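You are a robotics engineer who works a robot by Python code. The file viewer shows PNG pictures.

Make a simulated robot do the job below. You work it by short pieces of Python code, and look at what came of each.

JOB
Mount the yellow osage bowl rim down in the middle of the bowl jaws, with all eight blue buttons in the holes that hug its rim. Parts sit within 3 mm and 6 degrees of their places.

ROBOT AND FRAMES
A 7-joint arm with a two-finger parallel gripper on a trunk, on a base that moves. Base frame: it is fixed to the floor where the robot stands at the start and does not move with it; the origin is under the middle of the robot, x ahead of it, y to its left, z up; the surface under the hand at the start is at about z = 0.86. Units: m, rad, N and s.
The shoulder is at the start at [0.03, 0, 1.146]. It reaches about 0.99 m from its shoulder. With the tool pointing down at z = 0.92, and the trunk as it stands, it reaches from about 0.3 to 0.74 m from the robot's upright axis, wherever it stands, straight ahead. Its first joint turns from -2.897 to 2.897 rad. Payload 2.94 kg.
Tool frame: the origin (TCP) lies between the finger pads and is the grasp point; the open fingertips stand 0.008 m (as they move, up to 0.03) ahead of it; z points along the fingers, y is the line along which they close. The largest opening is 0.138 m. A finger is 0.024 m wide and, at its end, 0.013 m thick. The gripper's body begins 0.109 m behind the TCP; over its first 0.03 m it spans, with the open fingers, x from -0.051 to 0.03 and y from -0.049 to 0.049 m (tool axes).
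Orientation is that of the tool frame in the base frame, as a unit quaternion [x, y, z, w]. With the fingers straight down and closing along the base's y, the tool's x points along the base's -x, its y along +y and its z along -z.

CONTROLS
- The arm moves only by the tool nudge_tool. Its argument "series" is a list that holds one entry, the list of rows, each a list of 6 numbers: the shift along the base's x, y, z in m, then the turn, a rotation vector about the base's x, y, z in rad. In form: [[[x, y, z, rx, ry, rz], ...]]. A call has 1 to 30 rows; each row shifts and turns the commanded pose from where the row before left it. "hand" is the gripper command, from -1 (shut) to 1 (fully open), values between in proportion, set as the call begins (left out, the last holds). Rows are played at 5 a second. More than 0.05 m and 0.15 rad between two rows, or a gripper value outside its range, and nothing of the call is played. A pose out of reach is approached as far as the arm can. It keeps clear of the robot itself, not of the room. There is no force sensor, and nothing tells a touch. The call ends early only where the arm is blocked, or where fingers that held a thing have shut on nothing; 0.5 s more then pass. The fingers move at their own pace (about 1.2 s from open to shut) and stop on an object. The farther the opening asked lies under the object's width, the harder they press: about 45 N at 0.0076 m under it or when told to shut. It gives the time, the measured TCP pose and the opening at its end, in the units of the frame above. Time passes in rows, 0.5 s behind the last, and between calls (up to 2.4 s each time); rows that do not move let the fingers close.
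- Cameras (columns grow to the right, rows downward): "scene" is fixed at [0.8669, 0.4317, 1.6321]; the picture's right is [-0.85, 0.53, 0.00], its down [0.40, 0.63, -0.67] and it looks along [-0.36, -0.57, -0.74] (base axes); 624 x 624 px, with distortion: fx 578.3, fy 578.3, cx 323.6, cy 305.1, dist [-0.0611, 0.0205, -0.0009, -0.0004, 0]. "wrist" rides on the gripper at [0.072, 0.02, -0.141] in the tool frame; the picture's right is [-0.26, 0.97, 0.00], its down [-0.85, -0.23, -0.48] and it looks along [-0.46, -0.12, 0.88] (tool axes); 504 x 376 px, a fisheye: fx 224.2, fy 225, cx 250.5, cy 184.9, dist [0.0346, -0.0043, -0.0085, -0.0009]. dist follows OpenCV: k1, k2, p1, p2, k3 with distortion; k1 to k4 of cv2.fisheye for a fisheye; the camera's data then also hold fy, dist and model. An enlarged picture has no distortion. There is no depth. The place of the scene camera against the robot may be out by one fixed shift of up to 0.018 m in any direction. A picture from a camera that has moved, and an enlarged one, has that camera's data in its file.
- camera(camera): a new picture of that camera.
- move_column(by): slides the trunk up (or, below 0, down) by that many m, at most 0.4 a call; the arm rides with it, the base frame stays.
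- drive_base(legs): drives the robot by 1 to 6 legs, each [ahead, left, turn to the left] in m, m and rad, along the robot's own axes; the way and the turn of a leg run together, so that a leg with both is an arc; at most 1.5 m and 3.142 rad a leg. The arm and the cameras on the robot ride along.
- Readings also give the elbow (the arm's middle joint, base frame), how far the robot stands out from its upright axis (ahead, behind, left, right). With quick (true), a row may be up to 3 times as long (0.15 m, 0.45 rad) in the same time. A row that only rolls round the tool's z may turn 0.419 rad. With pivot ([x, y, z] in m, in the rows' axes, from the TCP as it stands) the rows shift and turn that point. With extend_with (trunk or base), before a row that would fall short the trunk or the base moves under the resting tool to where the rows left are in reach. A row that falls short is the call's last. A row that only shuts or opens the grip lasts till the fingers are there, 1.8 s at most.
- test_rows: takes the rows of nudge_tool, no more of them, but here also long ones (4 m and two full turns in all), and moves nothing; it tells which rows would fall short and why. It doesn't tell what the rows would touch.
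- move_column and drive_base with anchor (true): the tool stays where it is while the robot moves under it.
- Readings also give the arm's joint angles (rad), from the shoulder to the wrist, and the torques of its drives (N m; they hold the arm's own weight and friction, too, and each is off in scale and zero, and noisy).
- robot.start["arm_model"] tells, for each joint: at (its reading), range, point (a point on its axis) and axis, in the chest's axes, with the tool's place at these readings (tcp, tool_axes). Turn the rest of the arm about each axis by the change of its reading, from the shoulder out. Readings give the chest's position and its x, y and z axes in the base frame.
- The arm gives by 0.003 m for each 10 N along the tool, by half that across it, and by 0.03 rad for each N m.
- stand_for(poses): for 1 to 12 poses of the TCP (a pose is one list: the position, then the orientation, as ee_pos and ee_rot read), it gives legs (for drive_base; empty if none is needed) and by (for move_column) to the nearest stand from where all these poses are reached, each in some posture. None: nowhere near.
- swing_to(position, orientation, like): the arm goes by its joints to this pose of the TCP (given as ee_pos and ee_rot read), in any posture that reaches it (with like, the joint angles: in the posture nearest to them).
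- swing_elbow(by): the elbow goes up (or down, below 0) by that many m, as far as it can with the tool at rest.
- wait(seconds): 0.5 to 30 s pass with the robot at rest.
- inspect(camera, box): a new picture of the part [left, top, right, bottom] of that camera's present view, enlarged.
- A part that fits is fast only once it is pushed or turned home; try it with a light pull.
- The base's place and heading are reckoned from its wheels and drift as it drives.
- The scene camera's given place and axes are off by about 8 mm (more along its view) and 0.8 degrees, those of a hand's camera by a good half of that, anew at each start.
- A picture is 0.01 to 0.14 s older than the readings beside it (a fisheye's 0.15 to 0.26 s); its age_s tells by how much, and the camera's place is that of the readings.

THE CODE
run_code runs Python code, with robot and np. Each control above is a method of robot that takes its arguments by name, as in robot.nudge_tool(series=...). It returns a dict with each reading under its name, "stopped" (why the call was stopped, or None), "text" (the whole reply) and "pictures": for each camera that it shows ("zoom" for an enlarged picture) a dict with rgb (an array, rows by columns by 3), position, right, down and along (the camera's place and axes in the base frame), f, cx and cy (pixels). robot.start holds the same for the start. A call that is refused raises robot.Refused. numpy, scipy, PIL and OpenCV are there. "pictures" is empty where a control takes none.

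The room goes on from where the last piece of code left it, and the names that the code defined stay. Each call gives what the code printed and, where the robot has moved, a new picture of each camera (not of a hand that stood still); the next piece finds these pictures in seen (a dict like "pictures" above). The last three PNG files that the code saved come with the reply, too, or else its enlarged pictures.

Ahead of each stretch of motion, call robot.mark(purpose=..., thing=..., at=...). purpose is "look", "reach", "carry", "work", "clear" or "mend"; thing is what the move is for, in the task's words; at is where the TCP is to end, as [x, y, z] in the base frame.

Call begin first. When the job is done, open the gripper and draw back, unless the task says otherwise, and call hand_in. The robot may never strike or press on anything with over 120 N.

Request:
begin()

```text
The code runs in /workdir/runs/start0.
time: 0.0
ee_pos: [0.4151, 0.1615, 1.2014]
ee_rot: [-0.001, 1.0, 0.0, -0.001]
opening: 0.1379
joint angles: [-0.803, 0.101, -0.44, 1.656, 0.044, 1.395, 0.356]
joint torques: [-0.79, -9.94, 0.15, -9.99, -0.11, 0.24, -0.12]
elbow: [0.0865, 0.0403, 1.5023]
trunk travel left (down, up): [-0.366, 0.087]
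robot x, y, heading: [-0.0018, -0.0016, 0.0]
stands out: [0.466, 0.283, 0.283, 0.283]
chest position: [-0.0014, 0.0005, 1.1462]
chest axes: [[1.0, 0.0, 0.0], [0.0, 1.0, 0.0], [0.0, 0.0, 1.0]]
at 0 s; pictures: scene, wrist
```

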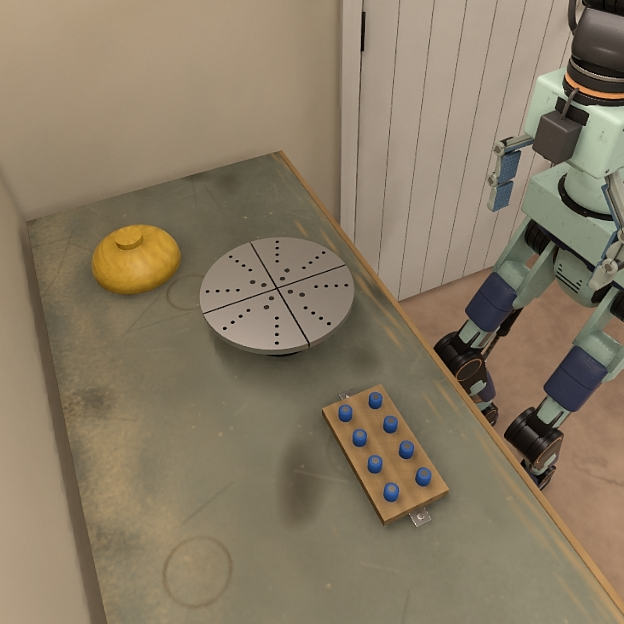

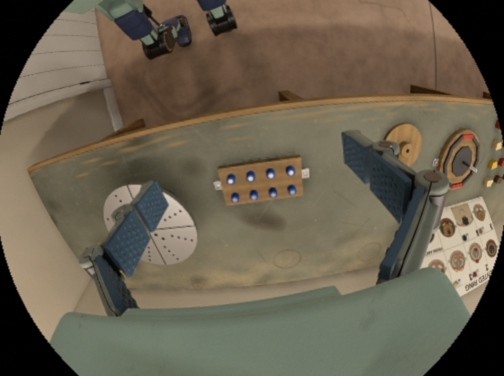

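```python
from PIL import Image
import cv2
print({k:v for k,v in robot.start.items() if k!='pictures'})
for k,p in robot.start['pictures'].items():
    print(k,{a:b for a,b in p.items() if a!='rgb'})
Z={}
for n,b in dict(bowl=[80,205,190,315],jaws=[190,210,366,386],rack=[310,375,466,531]).items():
    r=robot.inspect(camera='scene',box=b)
    p=r['pictures']['zoom'];Z[n]=p
    print(n,p['rgb'].shape,{a:b for a,b in p.items() if a!='rgb'})
    Image.fromarray(p['rgb']).save(n+'.png')
```

```text
{'stopped': None, 'text': 'time: 0.0\nee_pos: [0.4151, 0.1615, 1.2014]\nee_rot: [-0.001, 1.0, 0.0, -0.001]\nopening: 0.1379\njoint angles: [-0.803, 0.101, -0.44, 1.656, 0.044, 1.395, 0.356]\njoint torques: [-0.79, -9.94, 0.15, -9.99, -0.11, 0.24, -0.12]\nelbow: [0.0865, 0.0403, 1.5023]\ntrunk travel left (down, up): [-0.366, 0.087]\nrobot x, y, heading: [-0.0018, -0.0016, 0.0]\nstands out: [0.466, 0.283, 0.283, 0.283]\nchest position: [-0.0014, 0.0005, 1.1462]\nchest axes: [[1.0, 0.0, 0.0], [0.0, 1.0, 0.0], [0.0, 0.0, 1.0]]', 'time': 0.0, 'ee_pos': [0.4151, 0.1615, 1.2014], 'ee_rot': [-0.001, 1.0, 0.0, -0.001], 'opening': 0.1379, 'joint angles': [-0.803, 0.101, -0.44, 1.656, 0.044, 1.395, 0.356], 'joint torques': [-0.79, -9.94, 0.15, -9.99, -0.11, 0.24, -0.12], 'elbow': [0.0865, 0.0403, 1.5023], 'trunk travel left (down, up)': [-0.366, 0.087], 'robot x, y, heading': [-0.0018, -0.0016, 0.0], 'stands out': [0.466, 0.283, 0.283, 0.283], 'chest position': [-0.0014, 0.0005, 1.1462], 'chest axes': [[1.0, 0.0, 0.0], [0.0, 1.0, 0.0], [0.0, 0.0, 1.0]], 'arm_model': {'at': [-0.8025, 0.10105, -0.44, 1.65632, 0.04381, 1.39399, 0.35657], 'range': [[-2.86234, 2.86234], [-1.46608, 2.05949], [-2.56563, 2.56563], [0.03491, 2.56563], [-2.86234, 2.86234], [-2.00713, 2.00713], [-3.00197, 3.00197]],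 'point': [[0.03, 0.0, -0.14], [0.03, 0.0, 0.0], [0.0376, 0.0078, 0.1074], [0.0871, 0.0381, 0.355], [0.1956, 0.0801, 0.369], [0.4151, 0.162, 0.3271], [0.4151, 0.162, 0.2571]], 'axis': [[0.0, 0.0, -1.0], [-0.7191, 0.6949, 0.0], [0.0701, 0.0726, 0.9949], [-0.3561, 0.9335, -0.043], [0.9224, 0.3438, -0.1759], [-0.3492, 0.937, 0.0], [0.0, 0.0, -1.0]], 'slides': [False, False, False, False, False, False, False], 'tcp': [0.4151, 0.162, 0.0551], 'tool_axes': [[-1.0, -0.0001, 0.0], [-0.0001, 1.0, 0.0], [0.0, 0.0, -1.0]]}}
scene {'position': array([0.8669, 0.4317, 1.6321]), 'right': array([-0.8467,  0.532 ,  0.    ]), 'down': array([ 0.3961,  0.6304, -0.6675]), 'along': array([-0.3552, -0.5652, -0.7446]), 'f': 578.3, 'cx': 323.6, 'cy': 305.1, 'fy': 578.3, 'dist': array([-0.0611,  0.0205, -0.0009, -0.0004,  0.    ]), 'model': 'radial', 'age_s': 0.036}
wrist {'position': array([0.3437, 0.1817, 1.3431]), 'right': array([ 0.2619,  0.9651, -0.0011]), 'down': array([ 0.8491, -0.2299,  0.4757]), 'along': array([ 0.4588, -0.1255, -0.8796]), 'f': 224.2, 'cx': 250.5, 'cy': 184.9, 'fy': 225.0, 'dist': array([ 0.0346, -0.0043, -0.0085, -0.0009]), 'model': 'fisheye', 'age_s': 0.212}
bowl (624, 624, 3) {'position': array([0.8669, 0.4317, 1.6321]), 'right': array([-0.8467,  0.532 ,  0.    ]), 'down': array([ 0.3961,  0.6304, -0.6675]), 'along': array([-0.3552, -0.5652, -0.7446]), 'f': 3213.0, 'cx': 1368.5, 'cy': 564.8, 'age_s': 0.036}
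jaws (624, 624, 3) {'position': array([0.8669, 0.4317, 1.6321]), 'right': array([-0.8467,  0.532 ,  0.    ]), 'down': array([ 0.3961,  0.6304, -0.6675]), 'along': array([-0.3552, -0.5652, -0.7446]), 'f': 2041.5, 'cx': 473.8, 'cy': 337.0, 'age_s': 0.036}
rack (624, 624, 3) {'position': array([0.8669, 0.4317, 1.6321]), 'right': array([-0.8467,  0.532 ,  0.    ]), 'down': array([ 0.3961,  0.6304, -0.6675]), 'along': array([-0.3552, -0.5652, -0.7446]), 'f': 2268.6, 'cx': 55.5, 'cy': -274.7, 'age_s': 0.036}
at 0 s; pictures: bowl.png, jaws.png, rack.png
```

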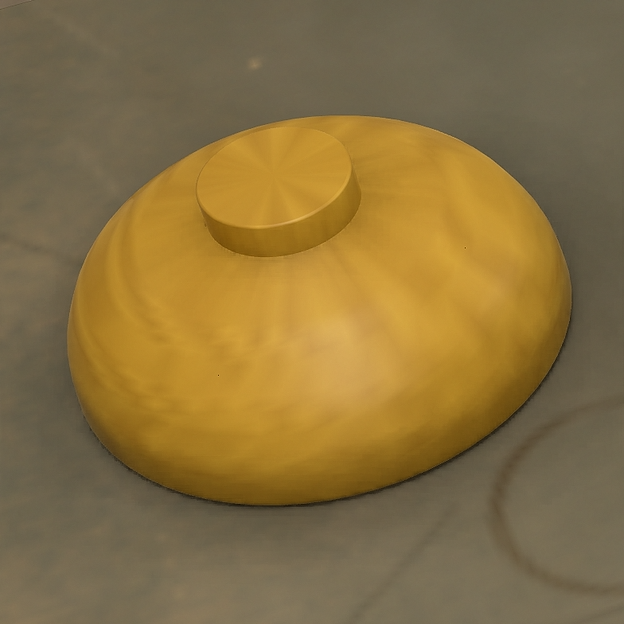

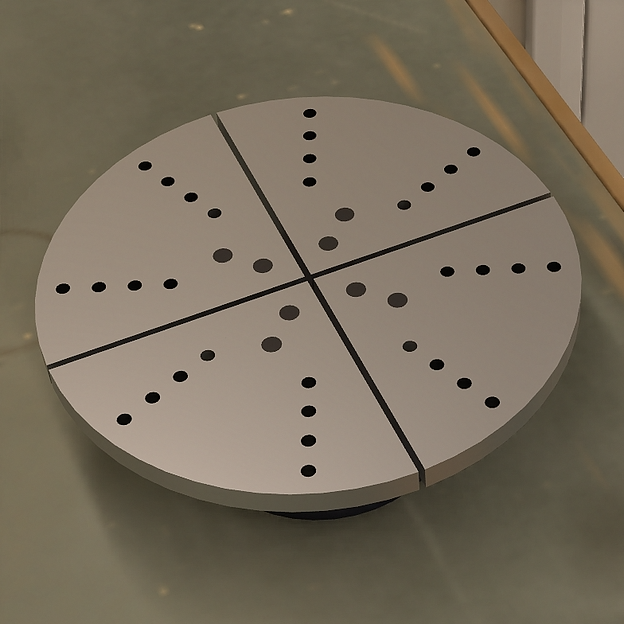

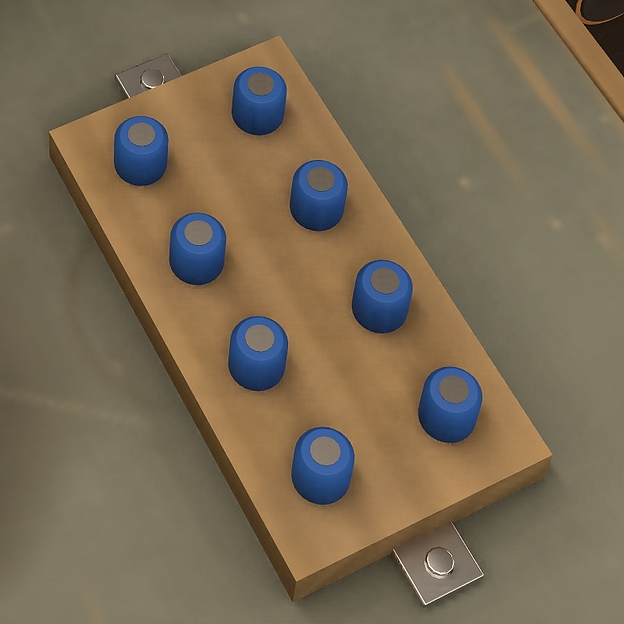

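```python
for n,b in dict(wrack=[205,130,315,240],wjaws=[95,170,205,280],wsheet=[385,110,504,300]).items():
    r=robot.inspect(camera='wrist',box=b)
    p=r['pictures']['zoom'];Z[n]=p
    print(n,p['rgb'].shape,{a:b for a,b in p.items() if a!='rgb'})
    Image.fromarray(p['rgb']).save(n+'.png')
```

```text
wrack (504, 504, 3) {'position': array([0.3437, 0.1817, 1.3431]), 'right': array([ 0.2619,  0.9651, -0.0011]), 'down': array([ 0.8491, -0.2299,  0.4757]), 'along': array([ 0.4588, -0.1255, -0.8796]), 'f': 986.2, 'cx': 206.9, 'cy': 251.3, 'age_s': 0.212}
wjaws (504, 504, 3) {'position': array([0.3437, 0.1817, 1.3431]), 'right': array([ 0.2619,  0.9651, -0.0011]), 'down': array([ 0.8491, -0.2299,  0.4757]), 'along': array([ 0.4588, -0.1255, -0.8796]), 'f': 752.7, 'cx': 658.8, 'cy': 80.5, 'age_s': 0.212}
wsheet (504, 504, 3) {'position': array([0.3437, 0.1817, 1.3431]), 'right': array([ 0.2619,  0.9651, -0.0011]), 'down': array([ 0.8491, -0.2299,  0.4757]), 'along': array([ 0.4588, -0.1255, -0.8796]), 'f': 117.5, 'cx': 251.8, 'cy': 251.8, 'age_s': 0.212}
at 0 s; pictures: wrack.png, wjaws.png, wsheet.png
```

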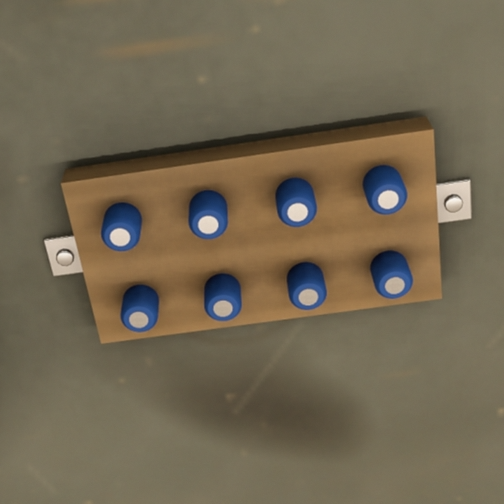

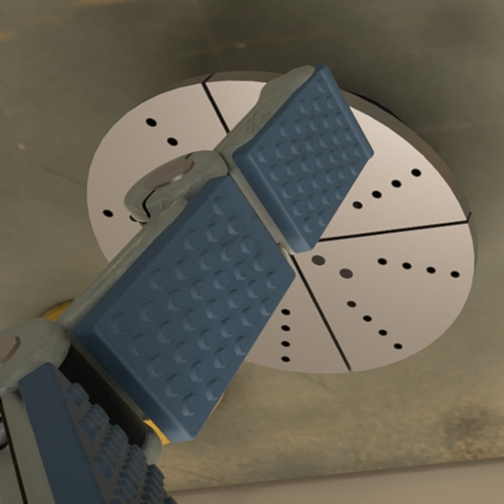

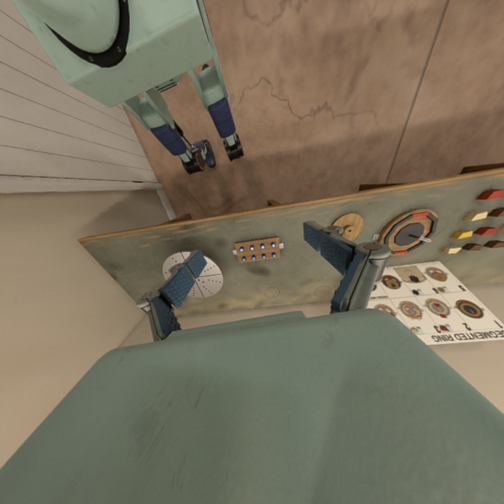

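```python
from scipy.spatial.transform import Rotation as Rot
from scipy.optimize import least_squares
from scipy import ndimage as ndi
np.set_printoptions(precision=4,suppress=True,linewidth=150)
def Rc(p):
    M=np.array([p['right'],p['down'],p['along']]).T
    u,s,vt=np.linalg.svd(M);return u@vt
def ray(p,uv):
    d=Rc(p)@np.array([(uv[0]-p['cx'])/p['f'],(uv[1]-p['cy'])/p['f'],1]);return d/np.linalg.norm(d)
def onz(p,uv,z):
    d=ray(p,uv);return p['position']+d*(z-p['position'][2])/d[2]
def tri(obs):
    A=np.zeros((3,3));b=np.zeros(3)
    for p,uv in obs:
        d=ray(p,uv);M=np.eye(3)-np.outer(d,d);A+=M;b+=M@p['position']
    X=np.linalg.solve(A,b)
    return X,[np.linalg.norm(np.cross(X-p['position'],ray(p,uv))) for p,uv in obs]
def blobs(mask,amin,amax):
    l,n=ndi.label(mask);o=[]
    for i in range(1,n+1):
        ys,xs=np.nonzero(l==i)
        if amin<=len(xs)<=amax:o.append((xs.mean(),ys.mean(),len(xs)))
    return np.array(o)
sb=[(260,84),(320,179),(385,280),(454,389),(141,134),(198,232),(259,337),(325,450)]
wb=[(119,237),(208,224),(297,212),(387,199),(138,319),(223,308),(308,297),(394,285)]
for a,b in zip(sb,wb):print(tri([(Z['rack'],a),(Z['wrack'],b)]))
print('rack corners')
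for a,b in zip([(280,36),(551,455),(295,583),(49,131)],[(62,183),(433,129),(441,298),(101,343)]):print(tri([(Z['rack'],a),(Z['wrack'],b)]))
print('holes')
for a,b in zip([(492,402),(410,346),(308,470),(308,382),(124,419),(208,355),(63,289),(170,284)],[(416,173),(357,205),(455,274),(382,261),(398,346),(351,304),(285,359),(286,312)]):print(tri([(Z['jaws'],a),(Z['wjaws'],b)]))
```

```text
(array([0.5523, 0.0777, 0.9076]), [np.float64(0.0017432929225425326), np.float64(0.001743292922542373)])
(array([0.5572, 0.1223, 0.9071]), [np.float64(0.0018606487259602146), np.float64(0.0018606487259601365)])
(array([0.5621, 0.1667, 0.9072]), [np.float64(0.0014864758512795583), np.float64(0.0014864758512795275)])
(array([0.5669, 0.211 , 0.9064]), [np.float64(0.0011741799359247119), np.float64(0.0011741799359246514)])
(array([0.6018, 0.072 , 0.9065]), [np.float64(0.002165325213768762), np.float64(0.002165325213768643)])
(array([0.6069, 0.1166, 0.9066]), [np.float64(0.0022063219806182804), np.float64(0.002206321980618264)])
(array([0.6119, 0.1609, 0.9064]), [np.float64(0.00195568585504906), np.float64(0.0019556858550490606)])
(array([0.6167, 0.2054, 0.9057]), [np.float64(0.0016838723603497798), np.float64(0.001683872360349716)])
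rack corners
(array([0.5245, 0.0546, 0.8885]), [np.float64(0.0018533713575010372), np.float64(0.0018533713575008802)])
(array([0.5455, 0.2412, 0.886 ]), [np.float64(0.0010877226072772122), np.float64(0.001087722607277164)])
(array([0.6451, 0.23  , 0.8837]), [np.float64(0.0015388287610012925), np.float64(0.0015388287610014343)])
(array([0.6234, 0.0424, 0.8864]), [np.float64(0.002306204626359789), np.float64(0.0023062046263598508)])
holes
(array([ 0.5636, -0.0338,  0.9679]), [np.float64(0.0025875923307290775), np.float64(0.002587592330728934)])
(array([ 0.5767, -0.0798,  0.9675]), [np.float64(0.002642600663385286), np.float64(0.002642600663385355)])
(array([ 0.647 , -0.0438,  0.9664]), [np.float64(0.003100225835873286), np.float64(0.0031002258358733634)])
(array([ 0.6239, -0.0857,  0.9664]), [np.float64(0.003052266543418847), np.float64(0.003052266543418968)])
(array([ 0.6996, -0.1091,  0.9659]), [np.float64(0.003211992695069796), np.float64(0.0032119926950697417)])
(array([ 0.6533, -0.1222,  0.9666]), [np.float64(0.002904909917811588), np.float64(0.0029049099178115297)])
(array([ 0.6901, -0.1922,  0.9661]), [np.float64(0.0028536803581179185), np.float64(0.002853680358117872)])
(array([ 0.6485, -0.1687,  0.9667]), [np.float64(0.003044561744439561), np.float64(0.0030445617444396834)])
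at 0 s; pictures: none, as the robot has not moved
```

```python
p=Z['jaws'];g=p['rgb'].astype(float).mean(2)
B=blobs(g<55,50,200);print(len(B))
P=np.array([onz(p,b[:2],0.9667) for b in B]);c=P.mean(0);print(c)
r=np.hypot(*(P-c)[:,:2].T);a=np.degrees(np.arctan2((P-c)[:,1],(P-c)[:,0]))
for i in np.lexsort((r,np.round(a/10))):print(B[i],round(r[i],4),round(a[i],1))
p=Z['bowl'];hsv=cv2.cvtColor(p['rgb'],cv2.COLOR_RGB2HSV)
m=(hsv[...,1]>140).astype(np.uint8)
cs,_=cv2.findContours(m,cv2.RETR_EXTERNAL,cv2.CHAIN_APPROX_NONE);C=max(cs,key=len)[:,0]
im=p['rgb'].copy();im[C[:,1],C[:,0]]=[255,0,0];Image.fromarray(im).save('a.png')
for q in C[::40]:print(q,onz(p,q,0.865))
def proj(p,X):
    v=(np.atleast_2d(X)-p['position'])@Rc(p);return np.c_[v[:,0]/v[:,2]*p['f']+p['cx'],v[:,1]/v[:,2]*p['f']+p['cy']]
def ortho(p,c,z,half,n=700):
    s=np.linspace(half,-half,n);X,Y=np.meshgrid(c[0]+s,c[1]+s,indexing='ij')
    uv=proj(p,np.c_[X.ravel(),Y.ravel(),np.full(n*n,z)]).reshape(n,n,2).astype(np.float32)
    return cv2.remap(p['rgb'],uv[...,0],uv[...,1],cv2.INTER_LINEAR)
Image.fromarray(ortho(p,onz(p,(320,310),0.865),0.865,0.13)).save('b.png')
```

```text
34
[ 0.595  -0.1415  0.9667]
[403.69 204.66 100.  ] 0.0647 -162.8
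[427.1122 186.5306  98.    ] 0.0809 -162.9
[450.4688 168.8646  96.    ] 0.0971 -163.2
[473.044  151.4615  91.    ] 0.1132 -163.2
[344.159  214.1026 195.    ] 0.0454 -141.1
[309.0549 181.6154  91.    ] 0.0646 -119.8
[309.1075 158.043   93.    ] 0.0808 -119.7
[309.1522 135.163   92.    ] 0.0968 -119.6
[309.2444 112.8667  90.    ] 0.1128 -119.5
[213.9592 212.8878  98.    ] 0.0631 -75.9
[190.5895 196.8421  95.    ] 0.079 -75.6
[167.2151 181.0538  93.    ] 0.095 -75.3
[144.6966 165.4607  89.    ] 0.1108 -75.1
[170.0642 283.4954 109.    ] 0.0614 -31.0
[134.375  285.0096 104.    ] 0.0773 -30.5
[ 98.4206 286.6636 107.    ] 0.0933 -30.2
[ 62.4862 288.2844 109.    ] 0.1093 -29.9
[207.3417 354.9083 120.    ] 0.0601 14.8
[180.04  375.896 125.   ] 0.0762 15.1
[152.1181 397.2677 127.    ] 0.0923 15.3
[123.8372 418.938  129.    ] 0.1084 15.4
[206.8372 504.3101 129.    ] 0.1297 42.6
[308.3622 382.1102 127.    ] 0.0596 61.4
[308.1875 410.8125 128.    ] 0.0757 61.3
[308.0815 440.1704 135.    ] 0.0917 61.2
[308.0432 470.3885 139.    ] 0.1077 61.2
[409.3223 345.9256 121.    ] 0.0606 108.2
[436.4472 364.0976 123.    ] 0.0765 107.8
[463.8413 382.8333 126.    ] 0.0925 107.5
[491.7879 401.9091 132.    ] 0.1085 107.3
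[446.8532 271.2661 109.    ] 0.0629 153.6
[482.5225 269.5405 111.    ] 0.079 153.2
[517.8899 267.8716 109.    ] 0.095 152.9
[553.4775 266.4595 111.    ] 0.1111 152.7
[339 115] [ 0.7028 -0.539   0.865 ]
[299 119] [ 0.716  -0.5446  0.865 ]
[259 126] [ 0.7297 -0.5486  0.865 ]
[223 138] [ 0.743  -0.5491  0.865 ]
[186 156] [ 0.7576 -0.5466  0.865 ]
[146 184] [ 0.7747 -0.5393  0.865 ]
[109 221] [ 0.7921 -0.5269  0.865 ]
[ 85 261] [ 0.8057 -0.5109  0.865 ]
[ 73 299] [ 0.8151 -0.494   0.865 ]
[ 68 339] [ 0.8226 -0.4753  0.865 ]
[ 73 379] [ 0.827  -0.4551  0.865 ]
[ 88 419] [ 0.8286 -0.4337  0.865 ]
[116 456] [ 0.826  -0.4119  0.865 ]
[145 477] [ 0.8209 -0.3974  0.865 ]
[181 493] [ 0.8132 -0.384   0.865 ]
[221 502] [ 0.8034 -0.3732  0.865 ]
[261 505] [ 0.7928 -0.3649  0.865 ]
[301 504] [ 0.7816 -0.3584  0.865 ]
[341 498] [ 0.7697 -0.354   0.865 ]
[381 488] [ 0.757  -0.3514  0.865 ]
[421 473] [ 0.7434 -0.3508  0.865 ]
[461 453] [ 0.7289 -0.3525  0.865 ]
[501 425] [ 0.7127 -0.3577  0.865 ]
[538 387] [ 0.6954 -0.3679  0.865 ]
[561 347] [ 0.6813 -0.3818  0.865 ]
[570 309] [ 0.6713 -0.3977  0.865 ]
[567 272] [ 0.6649 -0.4158  0.865 ]
[553 232] [ 0.661  -0.4377  0.865 ]
[528 192] [ 0.6603 -0.4624  0.865 ]
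[496 165] [ 0.6645 -0.4822  0.865 ]
[468 146] [ 0.6692 -0.4975  0.865 ]
[432 130] [ 0.677  -0.5129  0.865 ]
[394 120] [ 0.6867 -0.5256  0.865 ]
[356 116] [ 0.6977 -0.5351  0.865 ]
at 0 s; pictures: a.png, b.png
```

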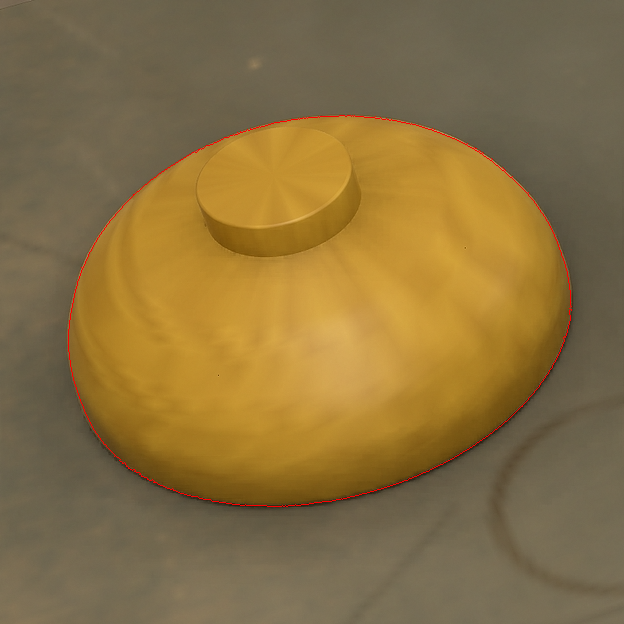

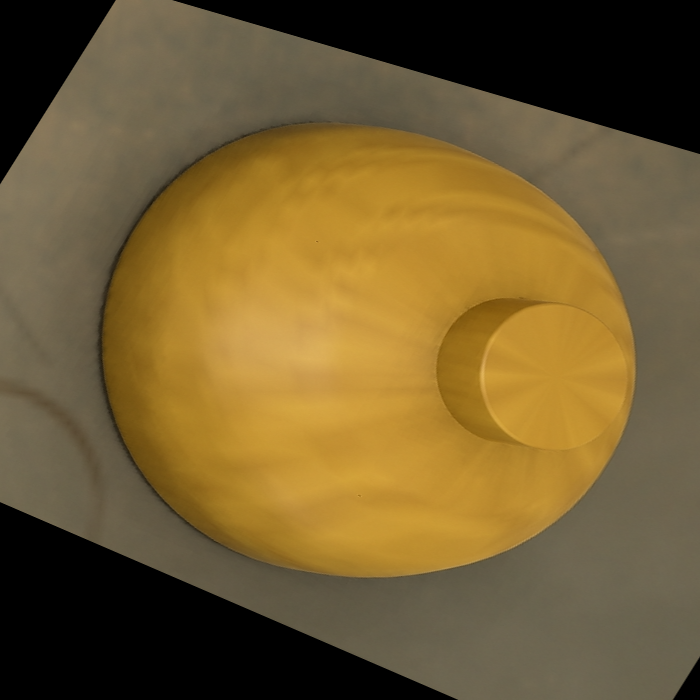

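```python
def fitc(P):
    r=least_squares(lambda x:np.hypot(P[:,0]-x[0],P[:,1]-x[1])-x[2],[P[:,0].mean(),P[:,1].mean(),0.05],loss='soft_l1',f_scale=0.0005);return r.x,np.std(r.fun)
for z in (0.855,0.86,0.865,0.87):
    P=np.array([onz(p,q,z) for q in C]);P=P[P[:,1]>P[:,1].max()-0.06]
    print(z,fitc(P))
for z in (0.92,0.93,0.94):
    print(z,onz(p,(274,177),z), np.linalg.norm(onz(p,(197,195),z)-onz(p,(351,160),z)))
for n,b in dict(btn=[365,455,445,535],foot=[100,210,160,270],jbase=[235,300,335,400]).items():
    r=robot.inspect(camera='scene',box=b)
    q=r['pictures']['zoom'];Z[n]=q
    print(n,q['f'])
    Image.fromarray(q['rgb']).save(n+'.png')
```

```text
0.855 (array([ 0.7447, -0.4449,  0.0842]), np.float64(0.0002046563399039079))
0.86 (array([ 0.7455, -0.4393,  0.0836]), np.float64(0.00020432902144082806))
0.865 (array([ 0.7463, -0.4336,  0.0831]), np.float64(0.00020286748096961913))
0.87 (array([ 0.7471, -0.428 ,  0.0825]), np.float64(0.00020304491603976508))
0.92 [ 0.7441 -0.4504  0.92  ] 0.050553639565113974
0.93 [ 0.7458 -0.438   0.93  ] 0.049843716245845465
0.94 [ 0.7475 -0.4256  0.94  ] 0.04913379292657686
btn 4384.1
foot 5880.0
jbase 3596.1
at 0 s; pictures: btn.png, foot.png, jbase.png
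```

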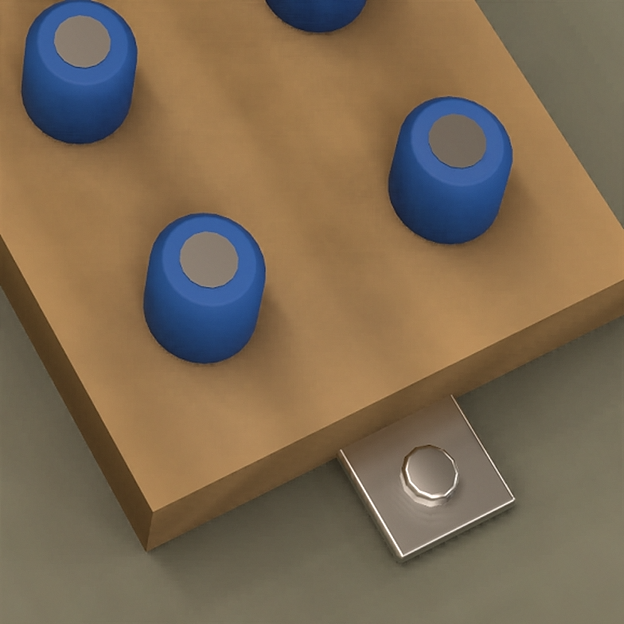

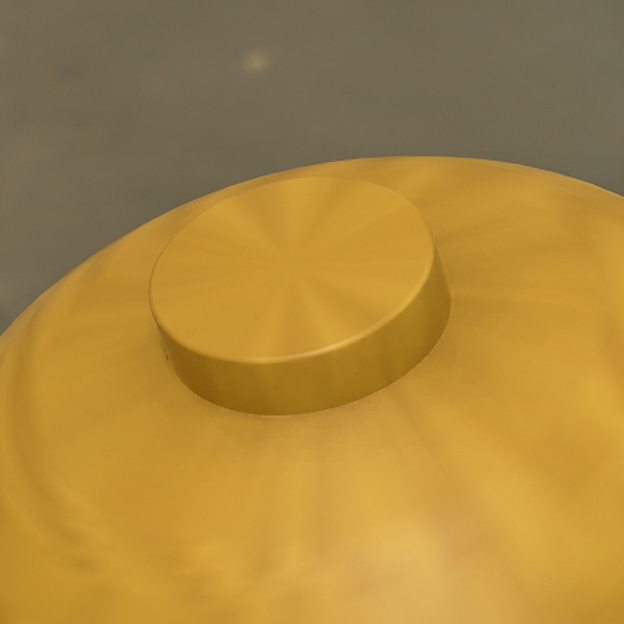

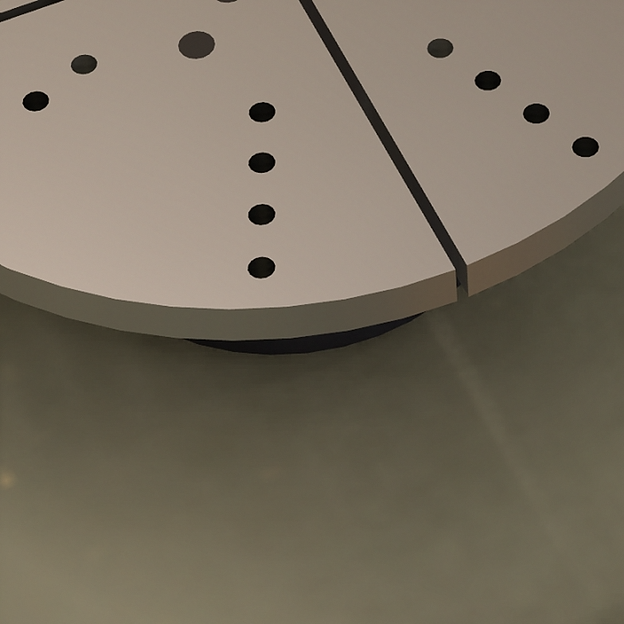

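```python
S0=robot.start['pictures']['scene']
def und(p,uv):
    K=np.array([[p['f'],0,p['cx']],[0,p['fy'],p['cy']],[0,0,1]]);uv=np.array(uv,float).reshape(-1,1,2)
    n=(cv2.fisheye.undistortPoints(uv,K,p['dist']) if p['model']=='fisheye' else cv2.undistortPoints(uv,K,p['dist']))[:,0]
    return n*p['f']+[p['cx'],p['cy']]
for q in und(S0,[(283,151),(450,369),(623,592),(27,221),(105,620)]):print(onz(S0,q,0.862))
Q=[0,1,0,0]
poses=[[0.567,0.211,0.92]+Q,[0.617,0.205,0.92]+Q,[0.552,0.078,0.92]+Q,[0.617,0.205,1.05]+Q,[0.69,-0.115,1.0]+Q,[0.69,-0.115,1.06]+Q,[0.505,-0.16,1.0]+Q,[0.746,-0.435,0.945]+Q,[0.746,-0.435,1.10]+Q,[0.596,-0.139,1.10]+Q]
print(robot.stand_for(poses=poses))
print(robot.stand_for(poses=poses[:7]))
```

```text
[ 0.3207 -0.6177  0.862 ]
[0.3993 0.0757 0.862 ]
[0.4384 0.4606 0.862 ]
[ 0.8996 -0.6829  0.862 ]
[1.0007 0.1429 0.862 ]
{'stopped': None, 'text': 'legs: [[0.225, -0.15, 0.0]]\nby: 0.0', 'legs': [[0.225, -0.15, 0.0]], 'by': 0.0, 'pictures': {}}
{'stopped': None, 'text': 'legs: [[0.15, 0.0, 0.0]]\nby: 0.0', 'legs': [[0.15, 0.0, 0.0]], 'by': 0.0, 'pictures': {}}
at 0 s; pictures: scene, wrist
```

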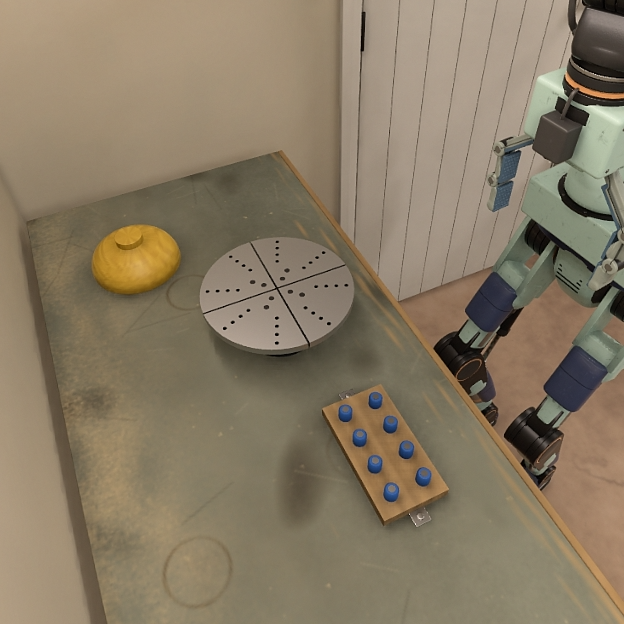

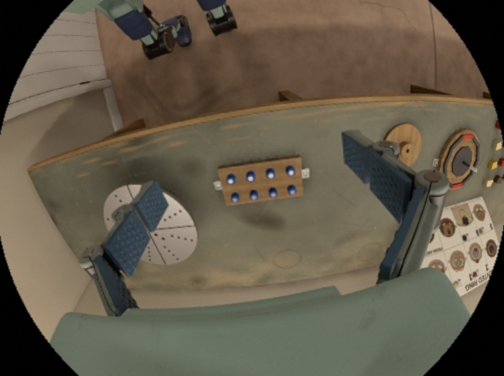

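```python
W0=robot.start['pictures']['wrist']
for a,b in [((461,360),(158,45)),((535,440),(222,20))]:
    print(tri([(S0,und(S0,[a])[0]),(W0,und(W0,[b])[0])]))
for q in und(W0,[(28,170),(143,130),(290,101),(420,95)]):print(onz(W0,q,0.862))
for q in und(W0,[(141,119),(285,91),(415,86)]):print('leg foot',onz(W0,q,0.0))
for q in und(W0,[(110,85),(100,15)]):print('wall foot',onz(W0,q,0.0))
for n,c,b in [('rb','scene',[400,60,624,500]),('wl','wrist',[90,0,330,160])]:
    q=robot.inspect(camera=c,box=b)['pictures']['zoom'];Z[n]=q
    Image.fromarray(q['rgb']).save(n+'.png')
for d,z in [(0.66,0.93),(0.70,0.93),(0.66,1.1),(0.70,1.08)]:
    print(d,z,robot.test_rows(series=[[[d-0.4151,-0.1615,z-1.2014,0,0,0]]])['text'])
```

```text
(array([ 0.1243, -0.1162,  0.4755]), [np.float64(0.006605237890845085), np.float64(0.006605237890845062)])
(array([0.11  , 0.1375, 0.4404]), [np.float64(0.005006194220515082), np.float64(0.00500619422051507)])
[ 0.3389 -0.6096  0.862 ]
[ 0.3886 -0.0915  0.862 ]
[0.422  0.2467 0.862 ]
[0.4609 0.5844 0.862 ]
leg foot [ 0.3967 -0.5641  0.    ]
leg foot [0.4973 0.3473 0.    ]
leg foot [0.6035 1.2632 0.    ]
wall foot [ 0.102  -0.6942  0.    ]
wall foot [-0.3868 -0.6131  0.    ]
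0.66 0.93 every row is in reach
0.7 0.93 every row is in reach
0.66 1.1 every row is in reach
0.7 1.08 every row is in reach
at 0 s; pictures: scene, wrist, rb.png, wl.png
```

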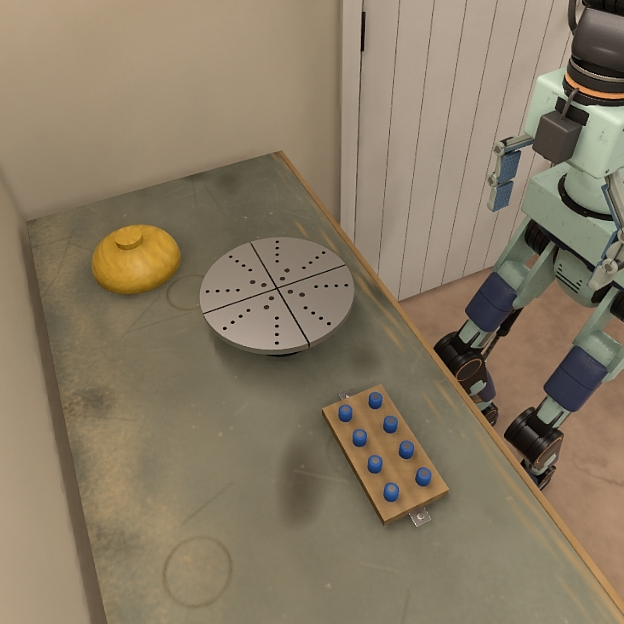

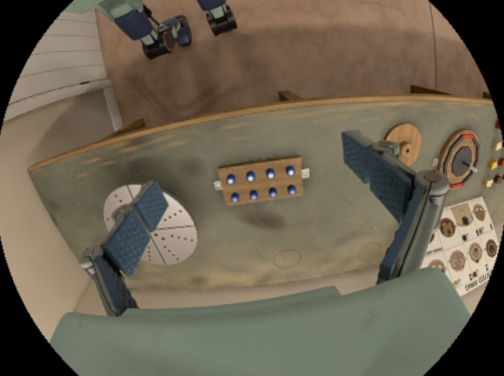

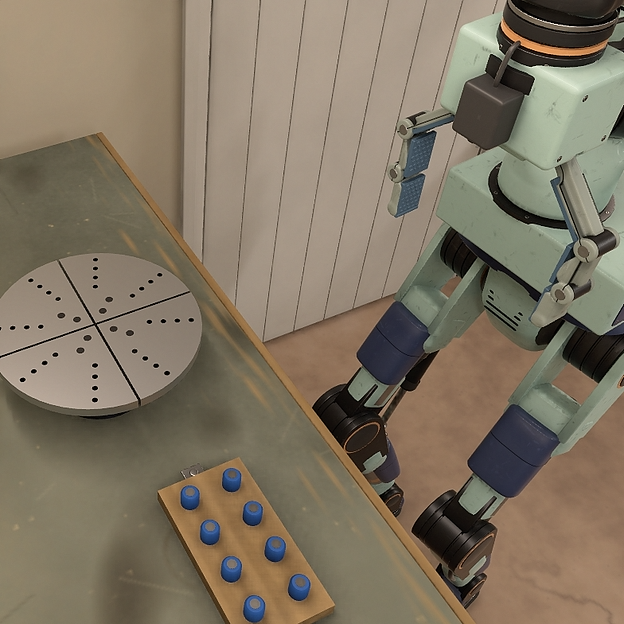

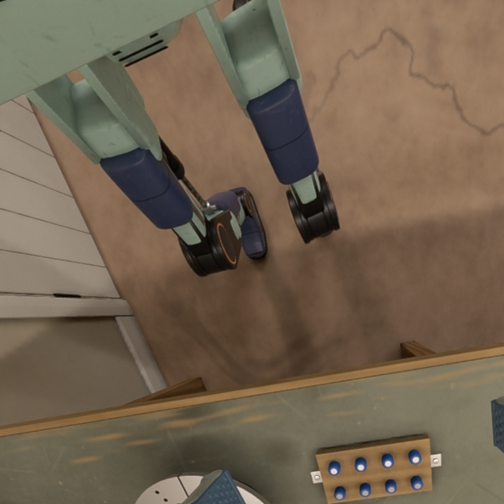

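```python
def dproj(p,X):
    v=(np.atleast_2d(X)-p['position'])@Rc(p)
    K=np.array([[p['f'],0,p['cx']],[0,p['fy'],p['cy']],[0,0,1]])
    if p['model']=='fisheye':return cv2.fisheye.projectPoints(v.reshape(-1,1,3),np.zeros(3),np.zeros(3),K,p['dist'])[0][:,0]
    return cv2.projectPoints(v,np.zeros(3),np.zeros(3),K,p['dist'])[0][:,0]
def zoom(cam,uv,s):
    W,H=(624,624) if cam=='scene' else (504,376)
    l=int(np.clip(uv[0]-s/2,0,W-s));t=int(np.clip(uv[1]-s/2,0,H-s))
    return robot.inspect(camera=cam,box=[l,t,l+s,t+s])['pictures']['zoom']
def patch(p,X,half,n=81):
    s=np.linspace(-half,half,n);A,Bb=np.meshgrid(X[0]+s,X[1]+s,indexing='ij')
    uv=proj(p,np.c_[A.ravel(),Bb.ravel(),np.full(n*n,X[2])]).reshape(n,n,2).astype(np.float32)
    h,w=p['rgb'].shape[:2]
    if uv.min()<0 or uv[...,0].max()>w-1 or uv[...,1].max()>h-1:return None,s
    return cv2.remap(p['rgb'].astype(np.float32),uv[...,0],uv[...,1],cv2.INTER_LINEAR),s
def find(p,X,kind,half=0.007):
    X=np.array(X,float);r0=0.0032 if kind=='h' else 0.005
    for it in range(3):
        im,s=patch(p,X,half if it==0 else r0+0.0025)
        if im is None:return None
        if kind=='h':
            g=im.mean(2);bg=np.percentile(g,75);lo=np.percentile(g,6)
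            if bg-lo<25:return None
            m=g<(bg+lo)/2+0.1*(bg-lo)
        else:
            g=(im[...,2]-im[...,0]);m=g<(np.percentile(g,90)+np.percentile(g,10))/2 if it else g<20
            if it: 
                g=im[...,0];n=len(s);c_=np.median(g[n//2-8:n//2+9,n//2-8:n//2+9]);m=g>(c_+np.percentile(g,30))/2
        l,n=ndi.label(m);best=None;ds=s[1]-s[0]
        for i in range(1,n+1):
            mm=ndi.binary_fill_holes(l==i);a,b=np.nonzero(mm);r=np.sqrt(len(a)/np.pi)*ds
            if not 0.7*r0<r<1.3*r0:continue
            if it and (a.min()==0 or b.min()==0 or a.max()==len(s)-1 or b.max()==len(s)-1):continue
            ev=np.linalg.eigvalsh(np.cov(a,b))
            if it and ev[1]/ev[0]>1.35:continue
            c=np.array([s[a].mean(),s[b].mean()])
            if best is None or np.hypot(*c)<np.hypot(*best[0]):best=(c,r)
        if best is None:return None
        X[:2]+=best[0]
    return proj(p,X)[0],best[1],X
def holes(x,r0=0.062,dr=0.016):
    return np.array([[x[0]+(r0+dr*j)*np.cos(x[3]+k*np.pi/4),x[1]+(r0+dr*j)*np.sin(x[3]+k*np.pi/4),x[2]] for k in range(8) for j in range(4)])
def btns(x,dx=0.05,dy=0.045):
    c,s=np.cos(x[3]),np.sin(x[3])
    return np.array([[x[0]+c*a*dx-s*b*dy,x[1]+s*a*dx+c*b*dy,x[2]] for a in(-.5,.5) for b in(-1.5,-.5,.5,1.5)])
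# scene measurements
H0=holes([0.5937,-0.1438,0.9667,np.radians(16.1)])
B0=np.array([onz(Z['rack'],a,0.9067) for a in sb])
sobs=[]
for k in range(8):
    q=zoom('scene',dproj(S0,H0[4*k:4*k+4].mean(0))[0],100)
    for j in range(4):
        f=find(q,H0[4*k+j],'h')
        if f:sobs.append(('h',4*k+j,(f[0]-[q['cx'],q['cy']])/q['f'],f[1],f[2]))
for k in range(8):
    q=zoom('scene',dproj(S0,B0[k])[0],100);f=find(q,B0[k],'b',0.008)
    if f:sobs.append(('b',k,(f[0]-[q['cx'],q['cy']])/q['f'],f[1],f[2]))
for o in sobs:print(o[0],o[1],round(o[3],4),o[4])
ii=[o[1] for o in sobs if o[0]=='h'];PP=np.array([o[4] for o in sobs if o[0]=='h'])
r=least_squares(lambda x:(holes([x[0],x[1],.9667,x[2]],x[3],x[4])[ii]-PP)[:,:2].ravel()*1e3,[.594,-.144,.28,.062,.016]);print(r.x,np.round(r.fun,2))
```

```text
h 0 0.0032 [ 0.6531 -0.126   0.9667]
h 1 0.0032 [ 0.6685 -0.1216  0.9667]
h 2 0.0032 [ 0.684  -0.1171  0.9667]
h 3 0.0032 [ 0.6994 -0.1127  0.9667]
h 4 0.0032 [ 0.6235 -0.0891  0.9667]
h 5 0.0032 [ 0.6313 -0.0751  0.9667]
h 6 0.0032 [ 0.6391 -0.0611  0.9667]
h 7 0.0032 [ 0.6469 -0.0471  0.9667]
h 8 0.0032 [ 0.576  -0.0838  0.9667]
h 9 0.0032 [ 0.5716 -0.0685  0.9667]
h 10 0.0032 [ 0.5672 -0.0531  0.9667]
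h 11 0.0032 [ 0.5628 -0.0377  0.9667]
h 12 0.0032 [ 0.5385 -0.1135  0.9667]
h 13 0.0032 [ 0.5244 -0.1057  0.9667]
h 14 0.0032 [ 0.5103 -0.098   0.9667]
h 15 0.0032 [ 0.4962 -0.0903  0.9667]
h 16 0.0032 [ 0.5331 -0.1606  0.9667]
h 17 0.0032 [ 0.5176 -0.165   0.9667]
h 18 0.0032 [ 0.502  -0.1695  0.9667]
h 19 0.0032 [ 0.4865 -0.174   0.9667]
h 20 0.0032 [ 0.5628 -0.1975  0.9667]
h 21 0.0032 [ 0.555  -0.2115  0.9667]
h 22 0.0032 [ 0.5472 -0.2255  0.9667]
h 23 0.0032 [ 0.5393 -0.2395  0.9667]
h 24 0.0032 [ 0.6102 -0.2027  0.9667]
h 25 0.0032 [ 0.6147 -0.218   0.9667]
h 26 0.0032 [ 0.619  -0.2333  0.9667]
h 27 0.0032 [ 0.6235 -0.2485  0.9667]
h 28 0.0032 [ 0.6476 -0.1729  0.9667]
h 29 0.0032 [ 0.6616 -0.1806  0.9667]
h 30 0.0032 [ 0.6756 -0.1882  0.9667]
h 31 0.0032 [ 0.6897 -0.1959  0.9667]
b 0 0.005 [0.5519 0.0753 0.9067]
b 1 0.005 [0.5572 0.1201 0.9067]
b 2 0.005 [0.5623 0.165  0.9067]
b 3 0.005 [0.5676 0.2099 0.9067]
b 4 0.005 [0.602  0.0696 0.9067]
b 5 0.005 [0.6073 0.1145 0.9067]
b 6 0.005 [0.6125 0.1593 0.9067]
b 7 0.005 [0.6177 0.2042 0.9067]
[ 0.5931 -0.1432  0.2805  0.0621  0.016 ] [-0.31 -0.01 -0.36 -0.01 -0.41 -0.03 -0.45 -0.05 -0.35  0.21 -0.41  0.26 -0.49  0.29 -0.56  0.32 -0.14  0.28 -0.16  0.34 -0.17  0.37 -0.19  0.41
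  0.15  0.28  0.22  0.31  0.31  0.37  0.41  0.42  0.29  0.12  0.41  0.15  0.53  0.18  0.64  0.22  0.2  -0.1   0.28 -0.15  0.36 -0.18  0.43 -0.21
  0.03 -0.25  0.07 -0.36  0.11 -0.48  0.14 -0.63 -0.15 -0.38 -0.16 -0.47 -0.13 -0.55 -0.15 -0.66]
at 0 s; pictures: 034_zoom.png, 035_zoom.png, 036_zoom.png
```

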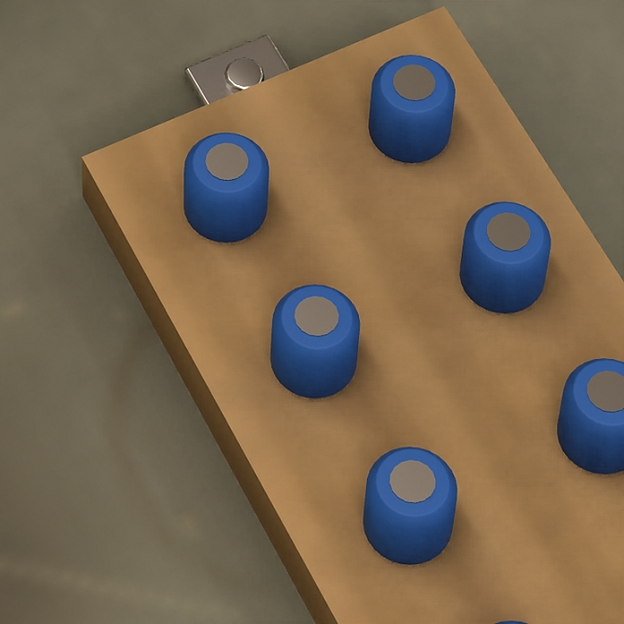

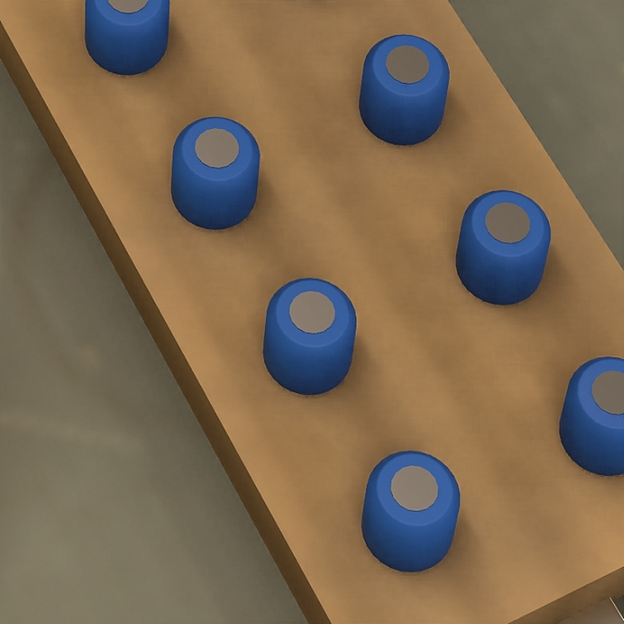

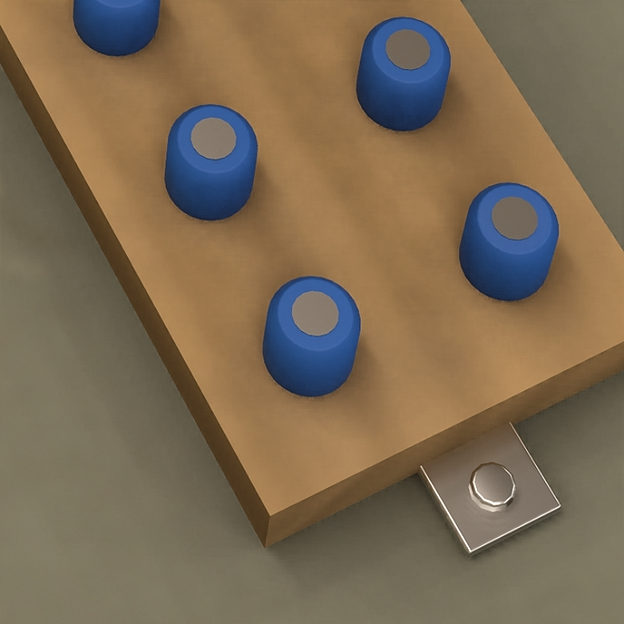

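```python
def corr(q,pose):
    q=dict(q);q['position']=pose[0];q['right'],q['down'],q['along']=pose[1].T;return q
def observe(Hs,Bs,cal=None,bidx=range(8),size=110,half=0.007):
    r=robot.camera(camera='wrist');w=r['pictures']['wrist']
    nom=(w['position'].copy(),Rc(w));pose=nom if cal is None else cal(nom)
    wc=corr(w,pose);obs=[];zs=[]
    T=[('h',i,Hs[i]) for i in range(len(Hs))]+[('b',i,Bs[i]) for i in bidx]
    for kind,i,X in T:
        v=(X-pose[0])@pose[1]
        if v[2]/np.linalg.norm(v)<np.cos(np.radians(52)):continue
        if (pose[0][2]-X[2])/np.linalg.norm(v)<0.42:continue
        uv=dproj(wc,X)[0]
        if not(8<uv[0]<496 and 8<uv[1]<300):continue
        q=None
        for z_ in zs:
            if patch(z_,X,0.011,5)[0] is not None:q=z_;break
        if q is None:q=corr(zoom('wrist',uv,size),pose);zs.append(q)
        f=find(q,X,kind,half if kind=='h' else half+0.002)
        if f:obs.append((kind,i,(f[0]-[q['cx'],q['cy']])/q['f'],f[1],f[2]))
    return dict(nom=nom,obs=obs,w=w,zs=zs,r={k:v for k,v in r.items() if k!='pictures'})
Hs=holes([0.5942,-0.139,0.9667,0.2805]);Bs=btns([0.5845,0.1425,0.9067,-0.113])
V0=observe(Hs+[0,0.003,0],Bs,size=84)
print(V0['r'].keys())
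for o in V0['obs']:print(o[0],o[1],round(o[3],4),o[4]-(Hs if o[0]=='h' else Bs)[o[1]])
robot.mark(purpose='reach',thing='blue buttons',at=[0.545,0.012,1.20])
r=robot.drive_base(legs=[[0.13,-0.15,0]]);print(r['text'])
Image.new('RGB',(8,8)).save('n.png')
```

```text
dict_keys(['stopped', 'text', 'taken'])
h 0 0.0031 [-0.0024  0.0036  0.    ]
h 1 0.003 [-0.0027  0.0037  0.    ]
h 2 0.003 [-0.003   0.0037  0.    ]
h 3 0.003 [-0.0033  0.0038  0.    ]
h 4 0.003 [-0.002   0.0029  0.    ]
h 5 0.0031 [-0.0021  0.0027  0.    ]
h 6 0.003 [-0.0023  0.0026  0.    ]
h 7 0.003 [-0.0025  0.0025  0.    ]
h 8 0.0031 [-0.0012  0.0024  0.    ]
h 9 0.0031 [-0.0012  0.0022  0.    ]
h 10 0.0031 [-0.0012  0.002   0.    ]
h 11 0.0031 [-0.0011  0.0018  0.    ]
h 18 0.0031 [0.0001 0.0027 0.    ]
h 19 0.0031 [0.0003 0.0026 0.    ]
h 23 0.003 [-0.0003  0.0039  0.    ]
h 28 0.003 [-0.0021  0.0041  0.    ]
h 29 0.003 [-0.0024  0.0044  0.    ]
h 30 0.003 [-0.0026  0.0046  0.    ]
h 31 0.003 [-0.0029  0.0049  0.    ]
b 0 0.005 [0.0001 0.0013 0.    ]
b 1 0.005 [-0.0002  0.0009  0.    ]
b 2 0.005 [-0.0002  0.0006  0.    ]
b 3 0.005 [-0.0004  0.0003  0.    ]
b 4 0.005 [-0.0006  0.0016  0.    ]
b 5 0.005 [-0.0008  0.0012  0.    ]
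b 6 0.005 [-0.0008  0.0009  0.    ]
b 7 0.005 [-0.001   0.0006  0.    ]
time: 2.1
ee_pos: [0.5434, 0.0156, 1.2018]
ee_rot: [0.0, 1.0, 0.0, -0.001]
opening: 0.1379
joint angles: [-0.803, 0.101, -0.44, 1.656, 0.044, 1.395, 0.356]
joint torques: [-0.78, -10.06, -0.03, -10.07, -0.03, 0.27, -0.14]
elbow: [0.2128, -0.1062, 1.501]
trunk travel left (down, up): [-0.366, 0.087]
robot x, y, heading: [0.1296, -0.1469, -0.002]
stands out: [0.466, 0.283, 0.283, 0.283]
chest position: [0.1267, -0.1462, 1.1467]
chest axes: [[1.0, -0.0016, -0.0002], [0.0016, 1.0, 0.0001], [0.0002, -0.0001, 1.0]]
at 2 s; pictures: scene, wrist, n.png
```

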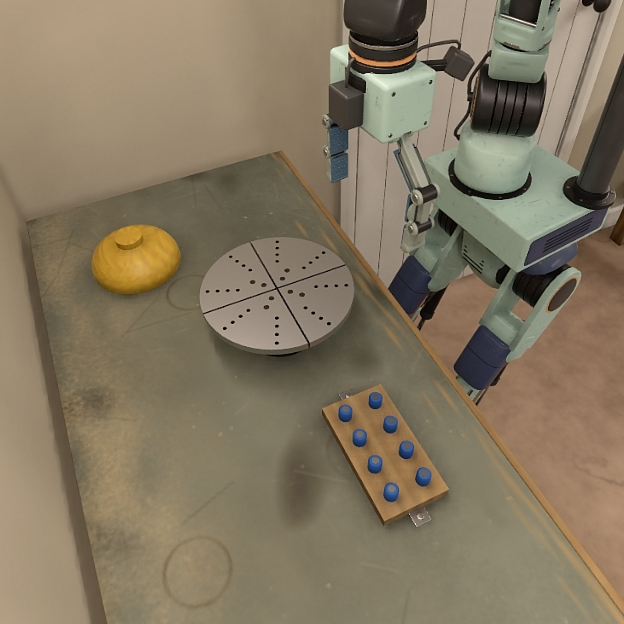

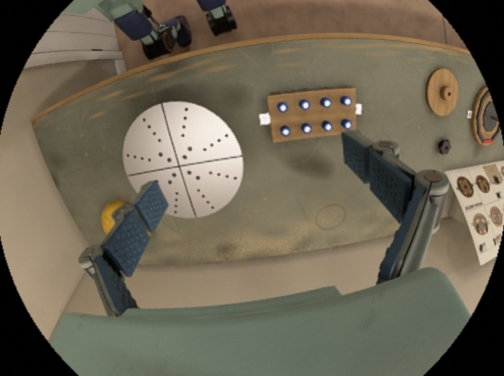

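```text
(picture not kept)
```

```python
last=r
V0['r']=robot.start
V1=observe(Hs+[0,0.003,0],Bs,size=84,half=0.008);V1['r']=last
print([(o[0],o[1]) for o in V1['obs']])
VS=dict(nom=(S0['position'],Rc(S0)),obs=sobs)
PL=np.array([0.5942,-0.139,0.9667,0.2805])   # gauge: model frame
def pz(nom,x):return (nom[0]+x[:3],Rot.from_rotvec(x[3:6]).as_matrix()@nom[1])
def resv(V,pose,H,B):
    X=np.array([(H if o[0]=='h' else B)[o[1]] for o in V['obs']]);u=np.array([o[2] for o in V['obs']])
    v=(X-pose[0])@pose[1];return ((v[:,:2]/v[:,2:]-u)/np.sqrt(1+(u**2).sum(1))[:,None]).ravel()*1e3
def BA(Vs):
    def f(x):
        H=holes(PL,x[4],(0.094-x[4])/2);B=btns(x[:4],x[5],x[6])
        return np.concatenate([resv(V,pz(V['nom'],x[7+6*i:13+6*i]),H,B)*(3 if V is VS else 1) for i,V in enumerate(Vs)])
    r=least_squares(f,np.r_[0.5845,0.1425,0.9067,-0.113,0.062,0.05,0.045,np.zeros(6*len(Vs))],loss='soft_l1',f_scale=0.5)
    print('rack',np.round(r.x[:7],5),'rms',np.std(r.fun),np.abs(r.fun).max())
    for i,V in enumerate(Vs):V['pose']=pz(V['nom'],r.x[7+6*i:13+6*i]);print(i,r.x[7+6*i:13+6*i])
    return holes(PL,r.x[4],(0.094-r.x[4])/2),btns(r.x[:4],r.x[5],r.x[6])
HM,BM=BA([VS,V0,V1])
Image.fromarray(V1['zs'][0]['rgb']).save('n.png')
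```

```text
[('h', 0), ('h', 1), ('h', 2), ('h', 3), ('h', 4), ('h', 5), ('h', 6), ('h', 7), ('h', 8), ('h', 9), ('h', 10), ('h', 11), ('h', 12), ('h', 13), ('h', 14), ('h', 15), ('h', 16), ('h', 17), ('h', 18), ('h', 19), ('h', 20), ('h', 21), ('h', 22), ('h', 23), ('h', 28), ('h', 29), ('h', 30), ('h', 31), ('b', 0), ('b', 1), ('b', 2), ('b', 3), ('b', 4), ('b', 5), ('b', 6), ('b', 7)]
rack [ 0.5857  0.1436  0.907  -0.112   0.062   0.05    0.045 ] rms 0.09602452828953714 0.2479664962123947
0 [-0.0086  0.0079 -0.0026 -0.0057 -0.0091  0.0052]
1 [-0.0035  0.0015  0.0024 -0.0009 -0.0072 -0.0028]
2 [-0.0043  0.0002  0.0029 -0.0011 -0.0056 -0.0017]
at 2 s; pictures: n.png
```

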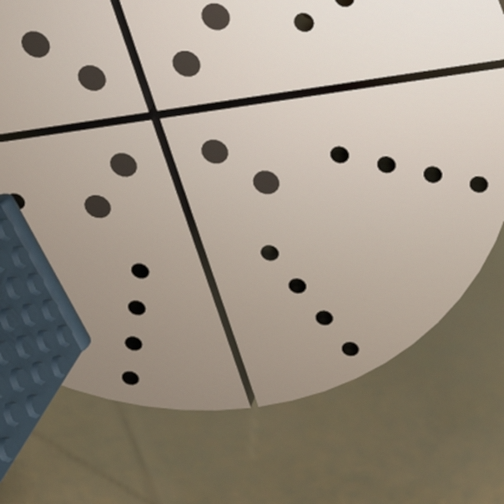

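```python
SP=VS['pose'];SC=corr(S0,SP)
e=np.array(last['ee_pos'])
fs=corr(zoom('scene',dproj(SC,e+[0,-0.069,0.01])[0],70),SP)
fw=corr(zoom('wrist',(140,215),90),V1['pose']);fw2=corr(zoom('wrist',(372,165),90),V1['pose'])
for n,q in [('a',fs),('b',fw),('c',fw2)]:Image.fromarray(q['rgb']).resize((q['rgb'].shape[1]*2,q['rgb'].shape[0]*2),Image.BICUBIC).save(n+'.png')
```

```text
at 2 s; pictures: a.png, b.png, c.png
```

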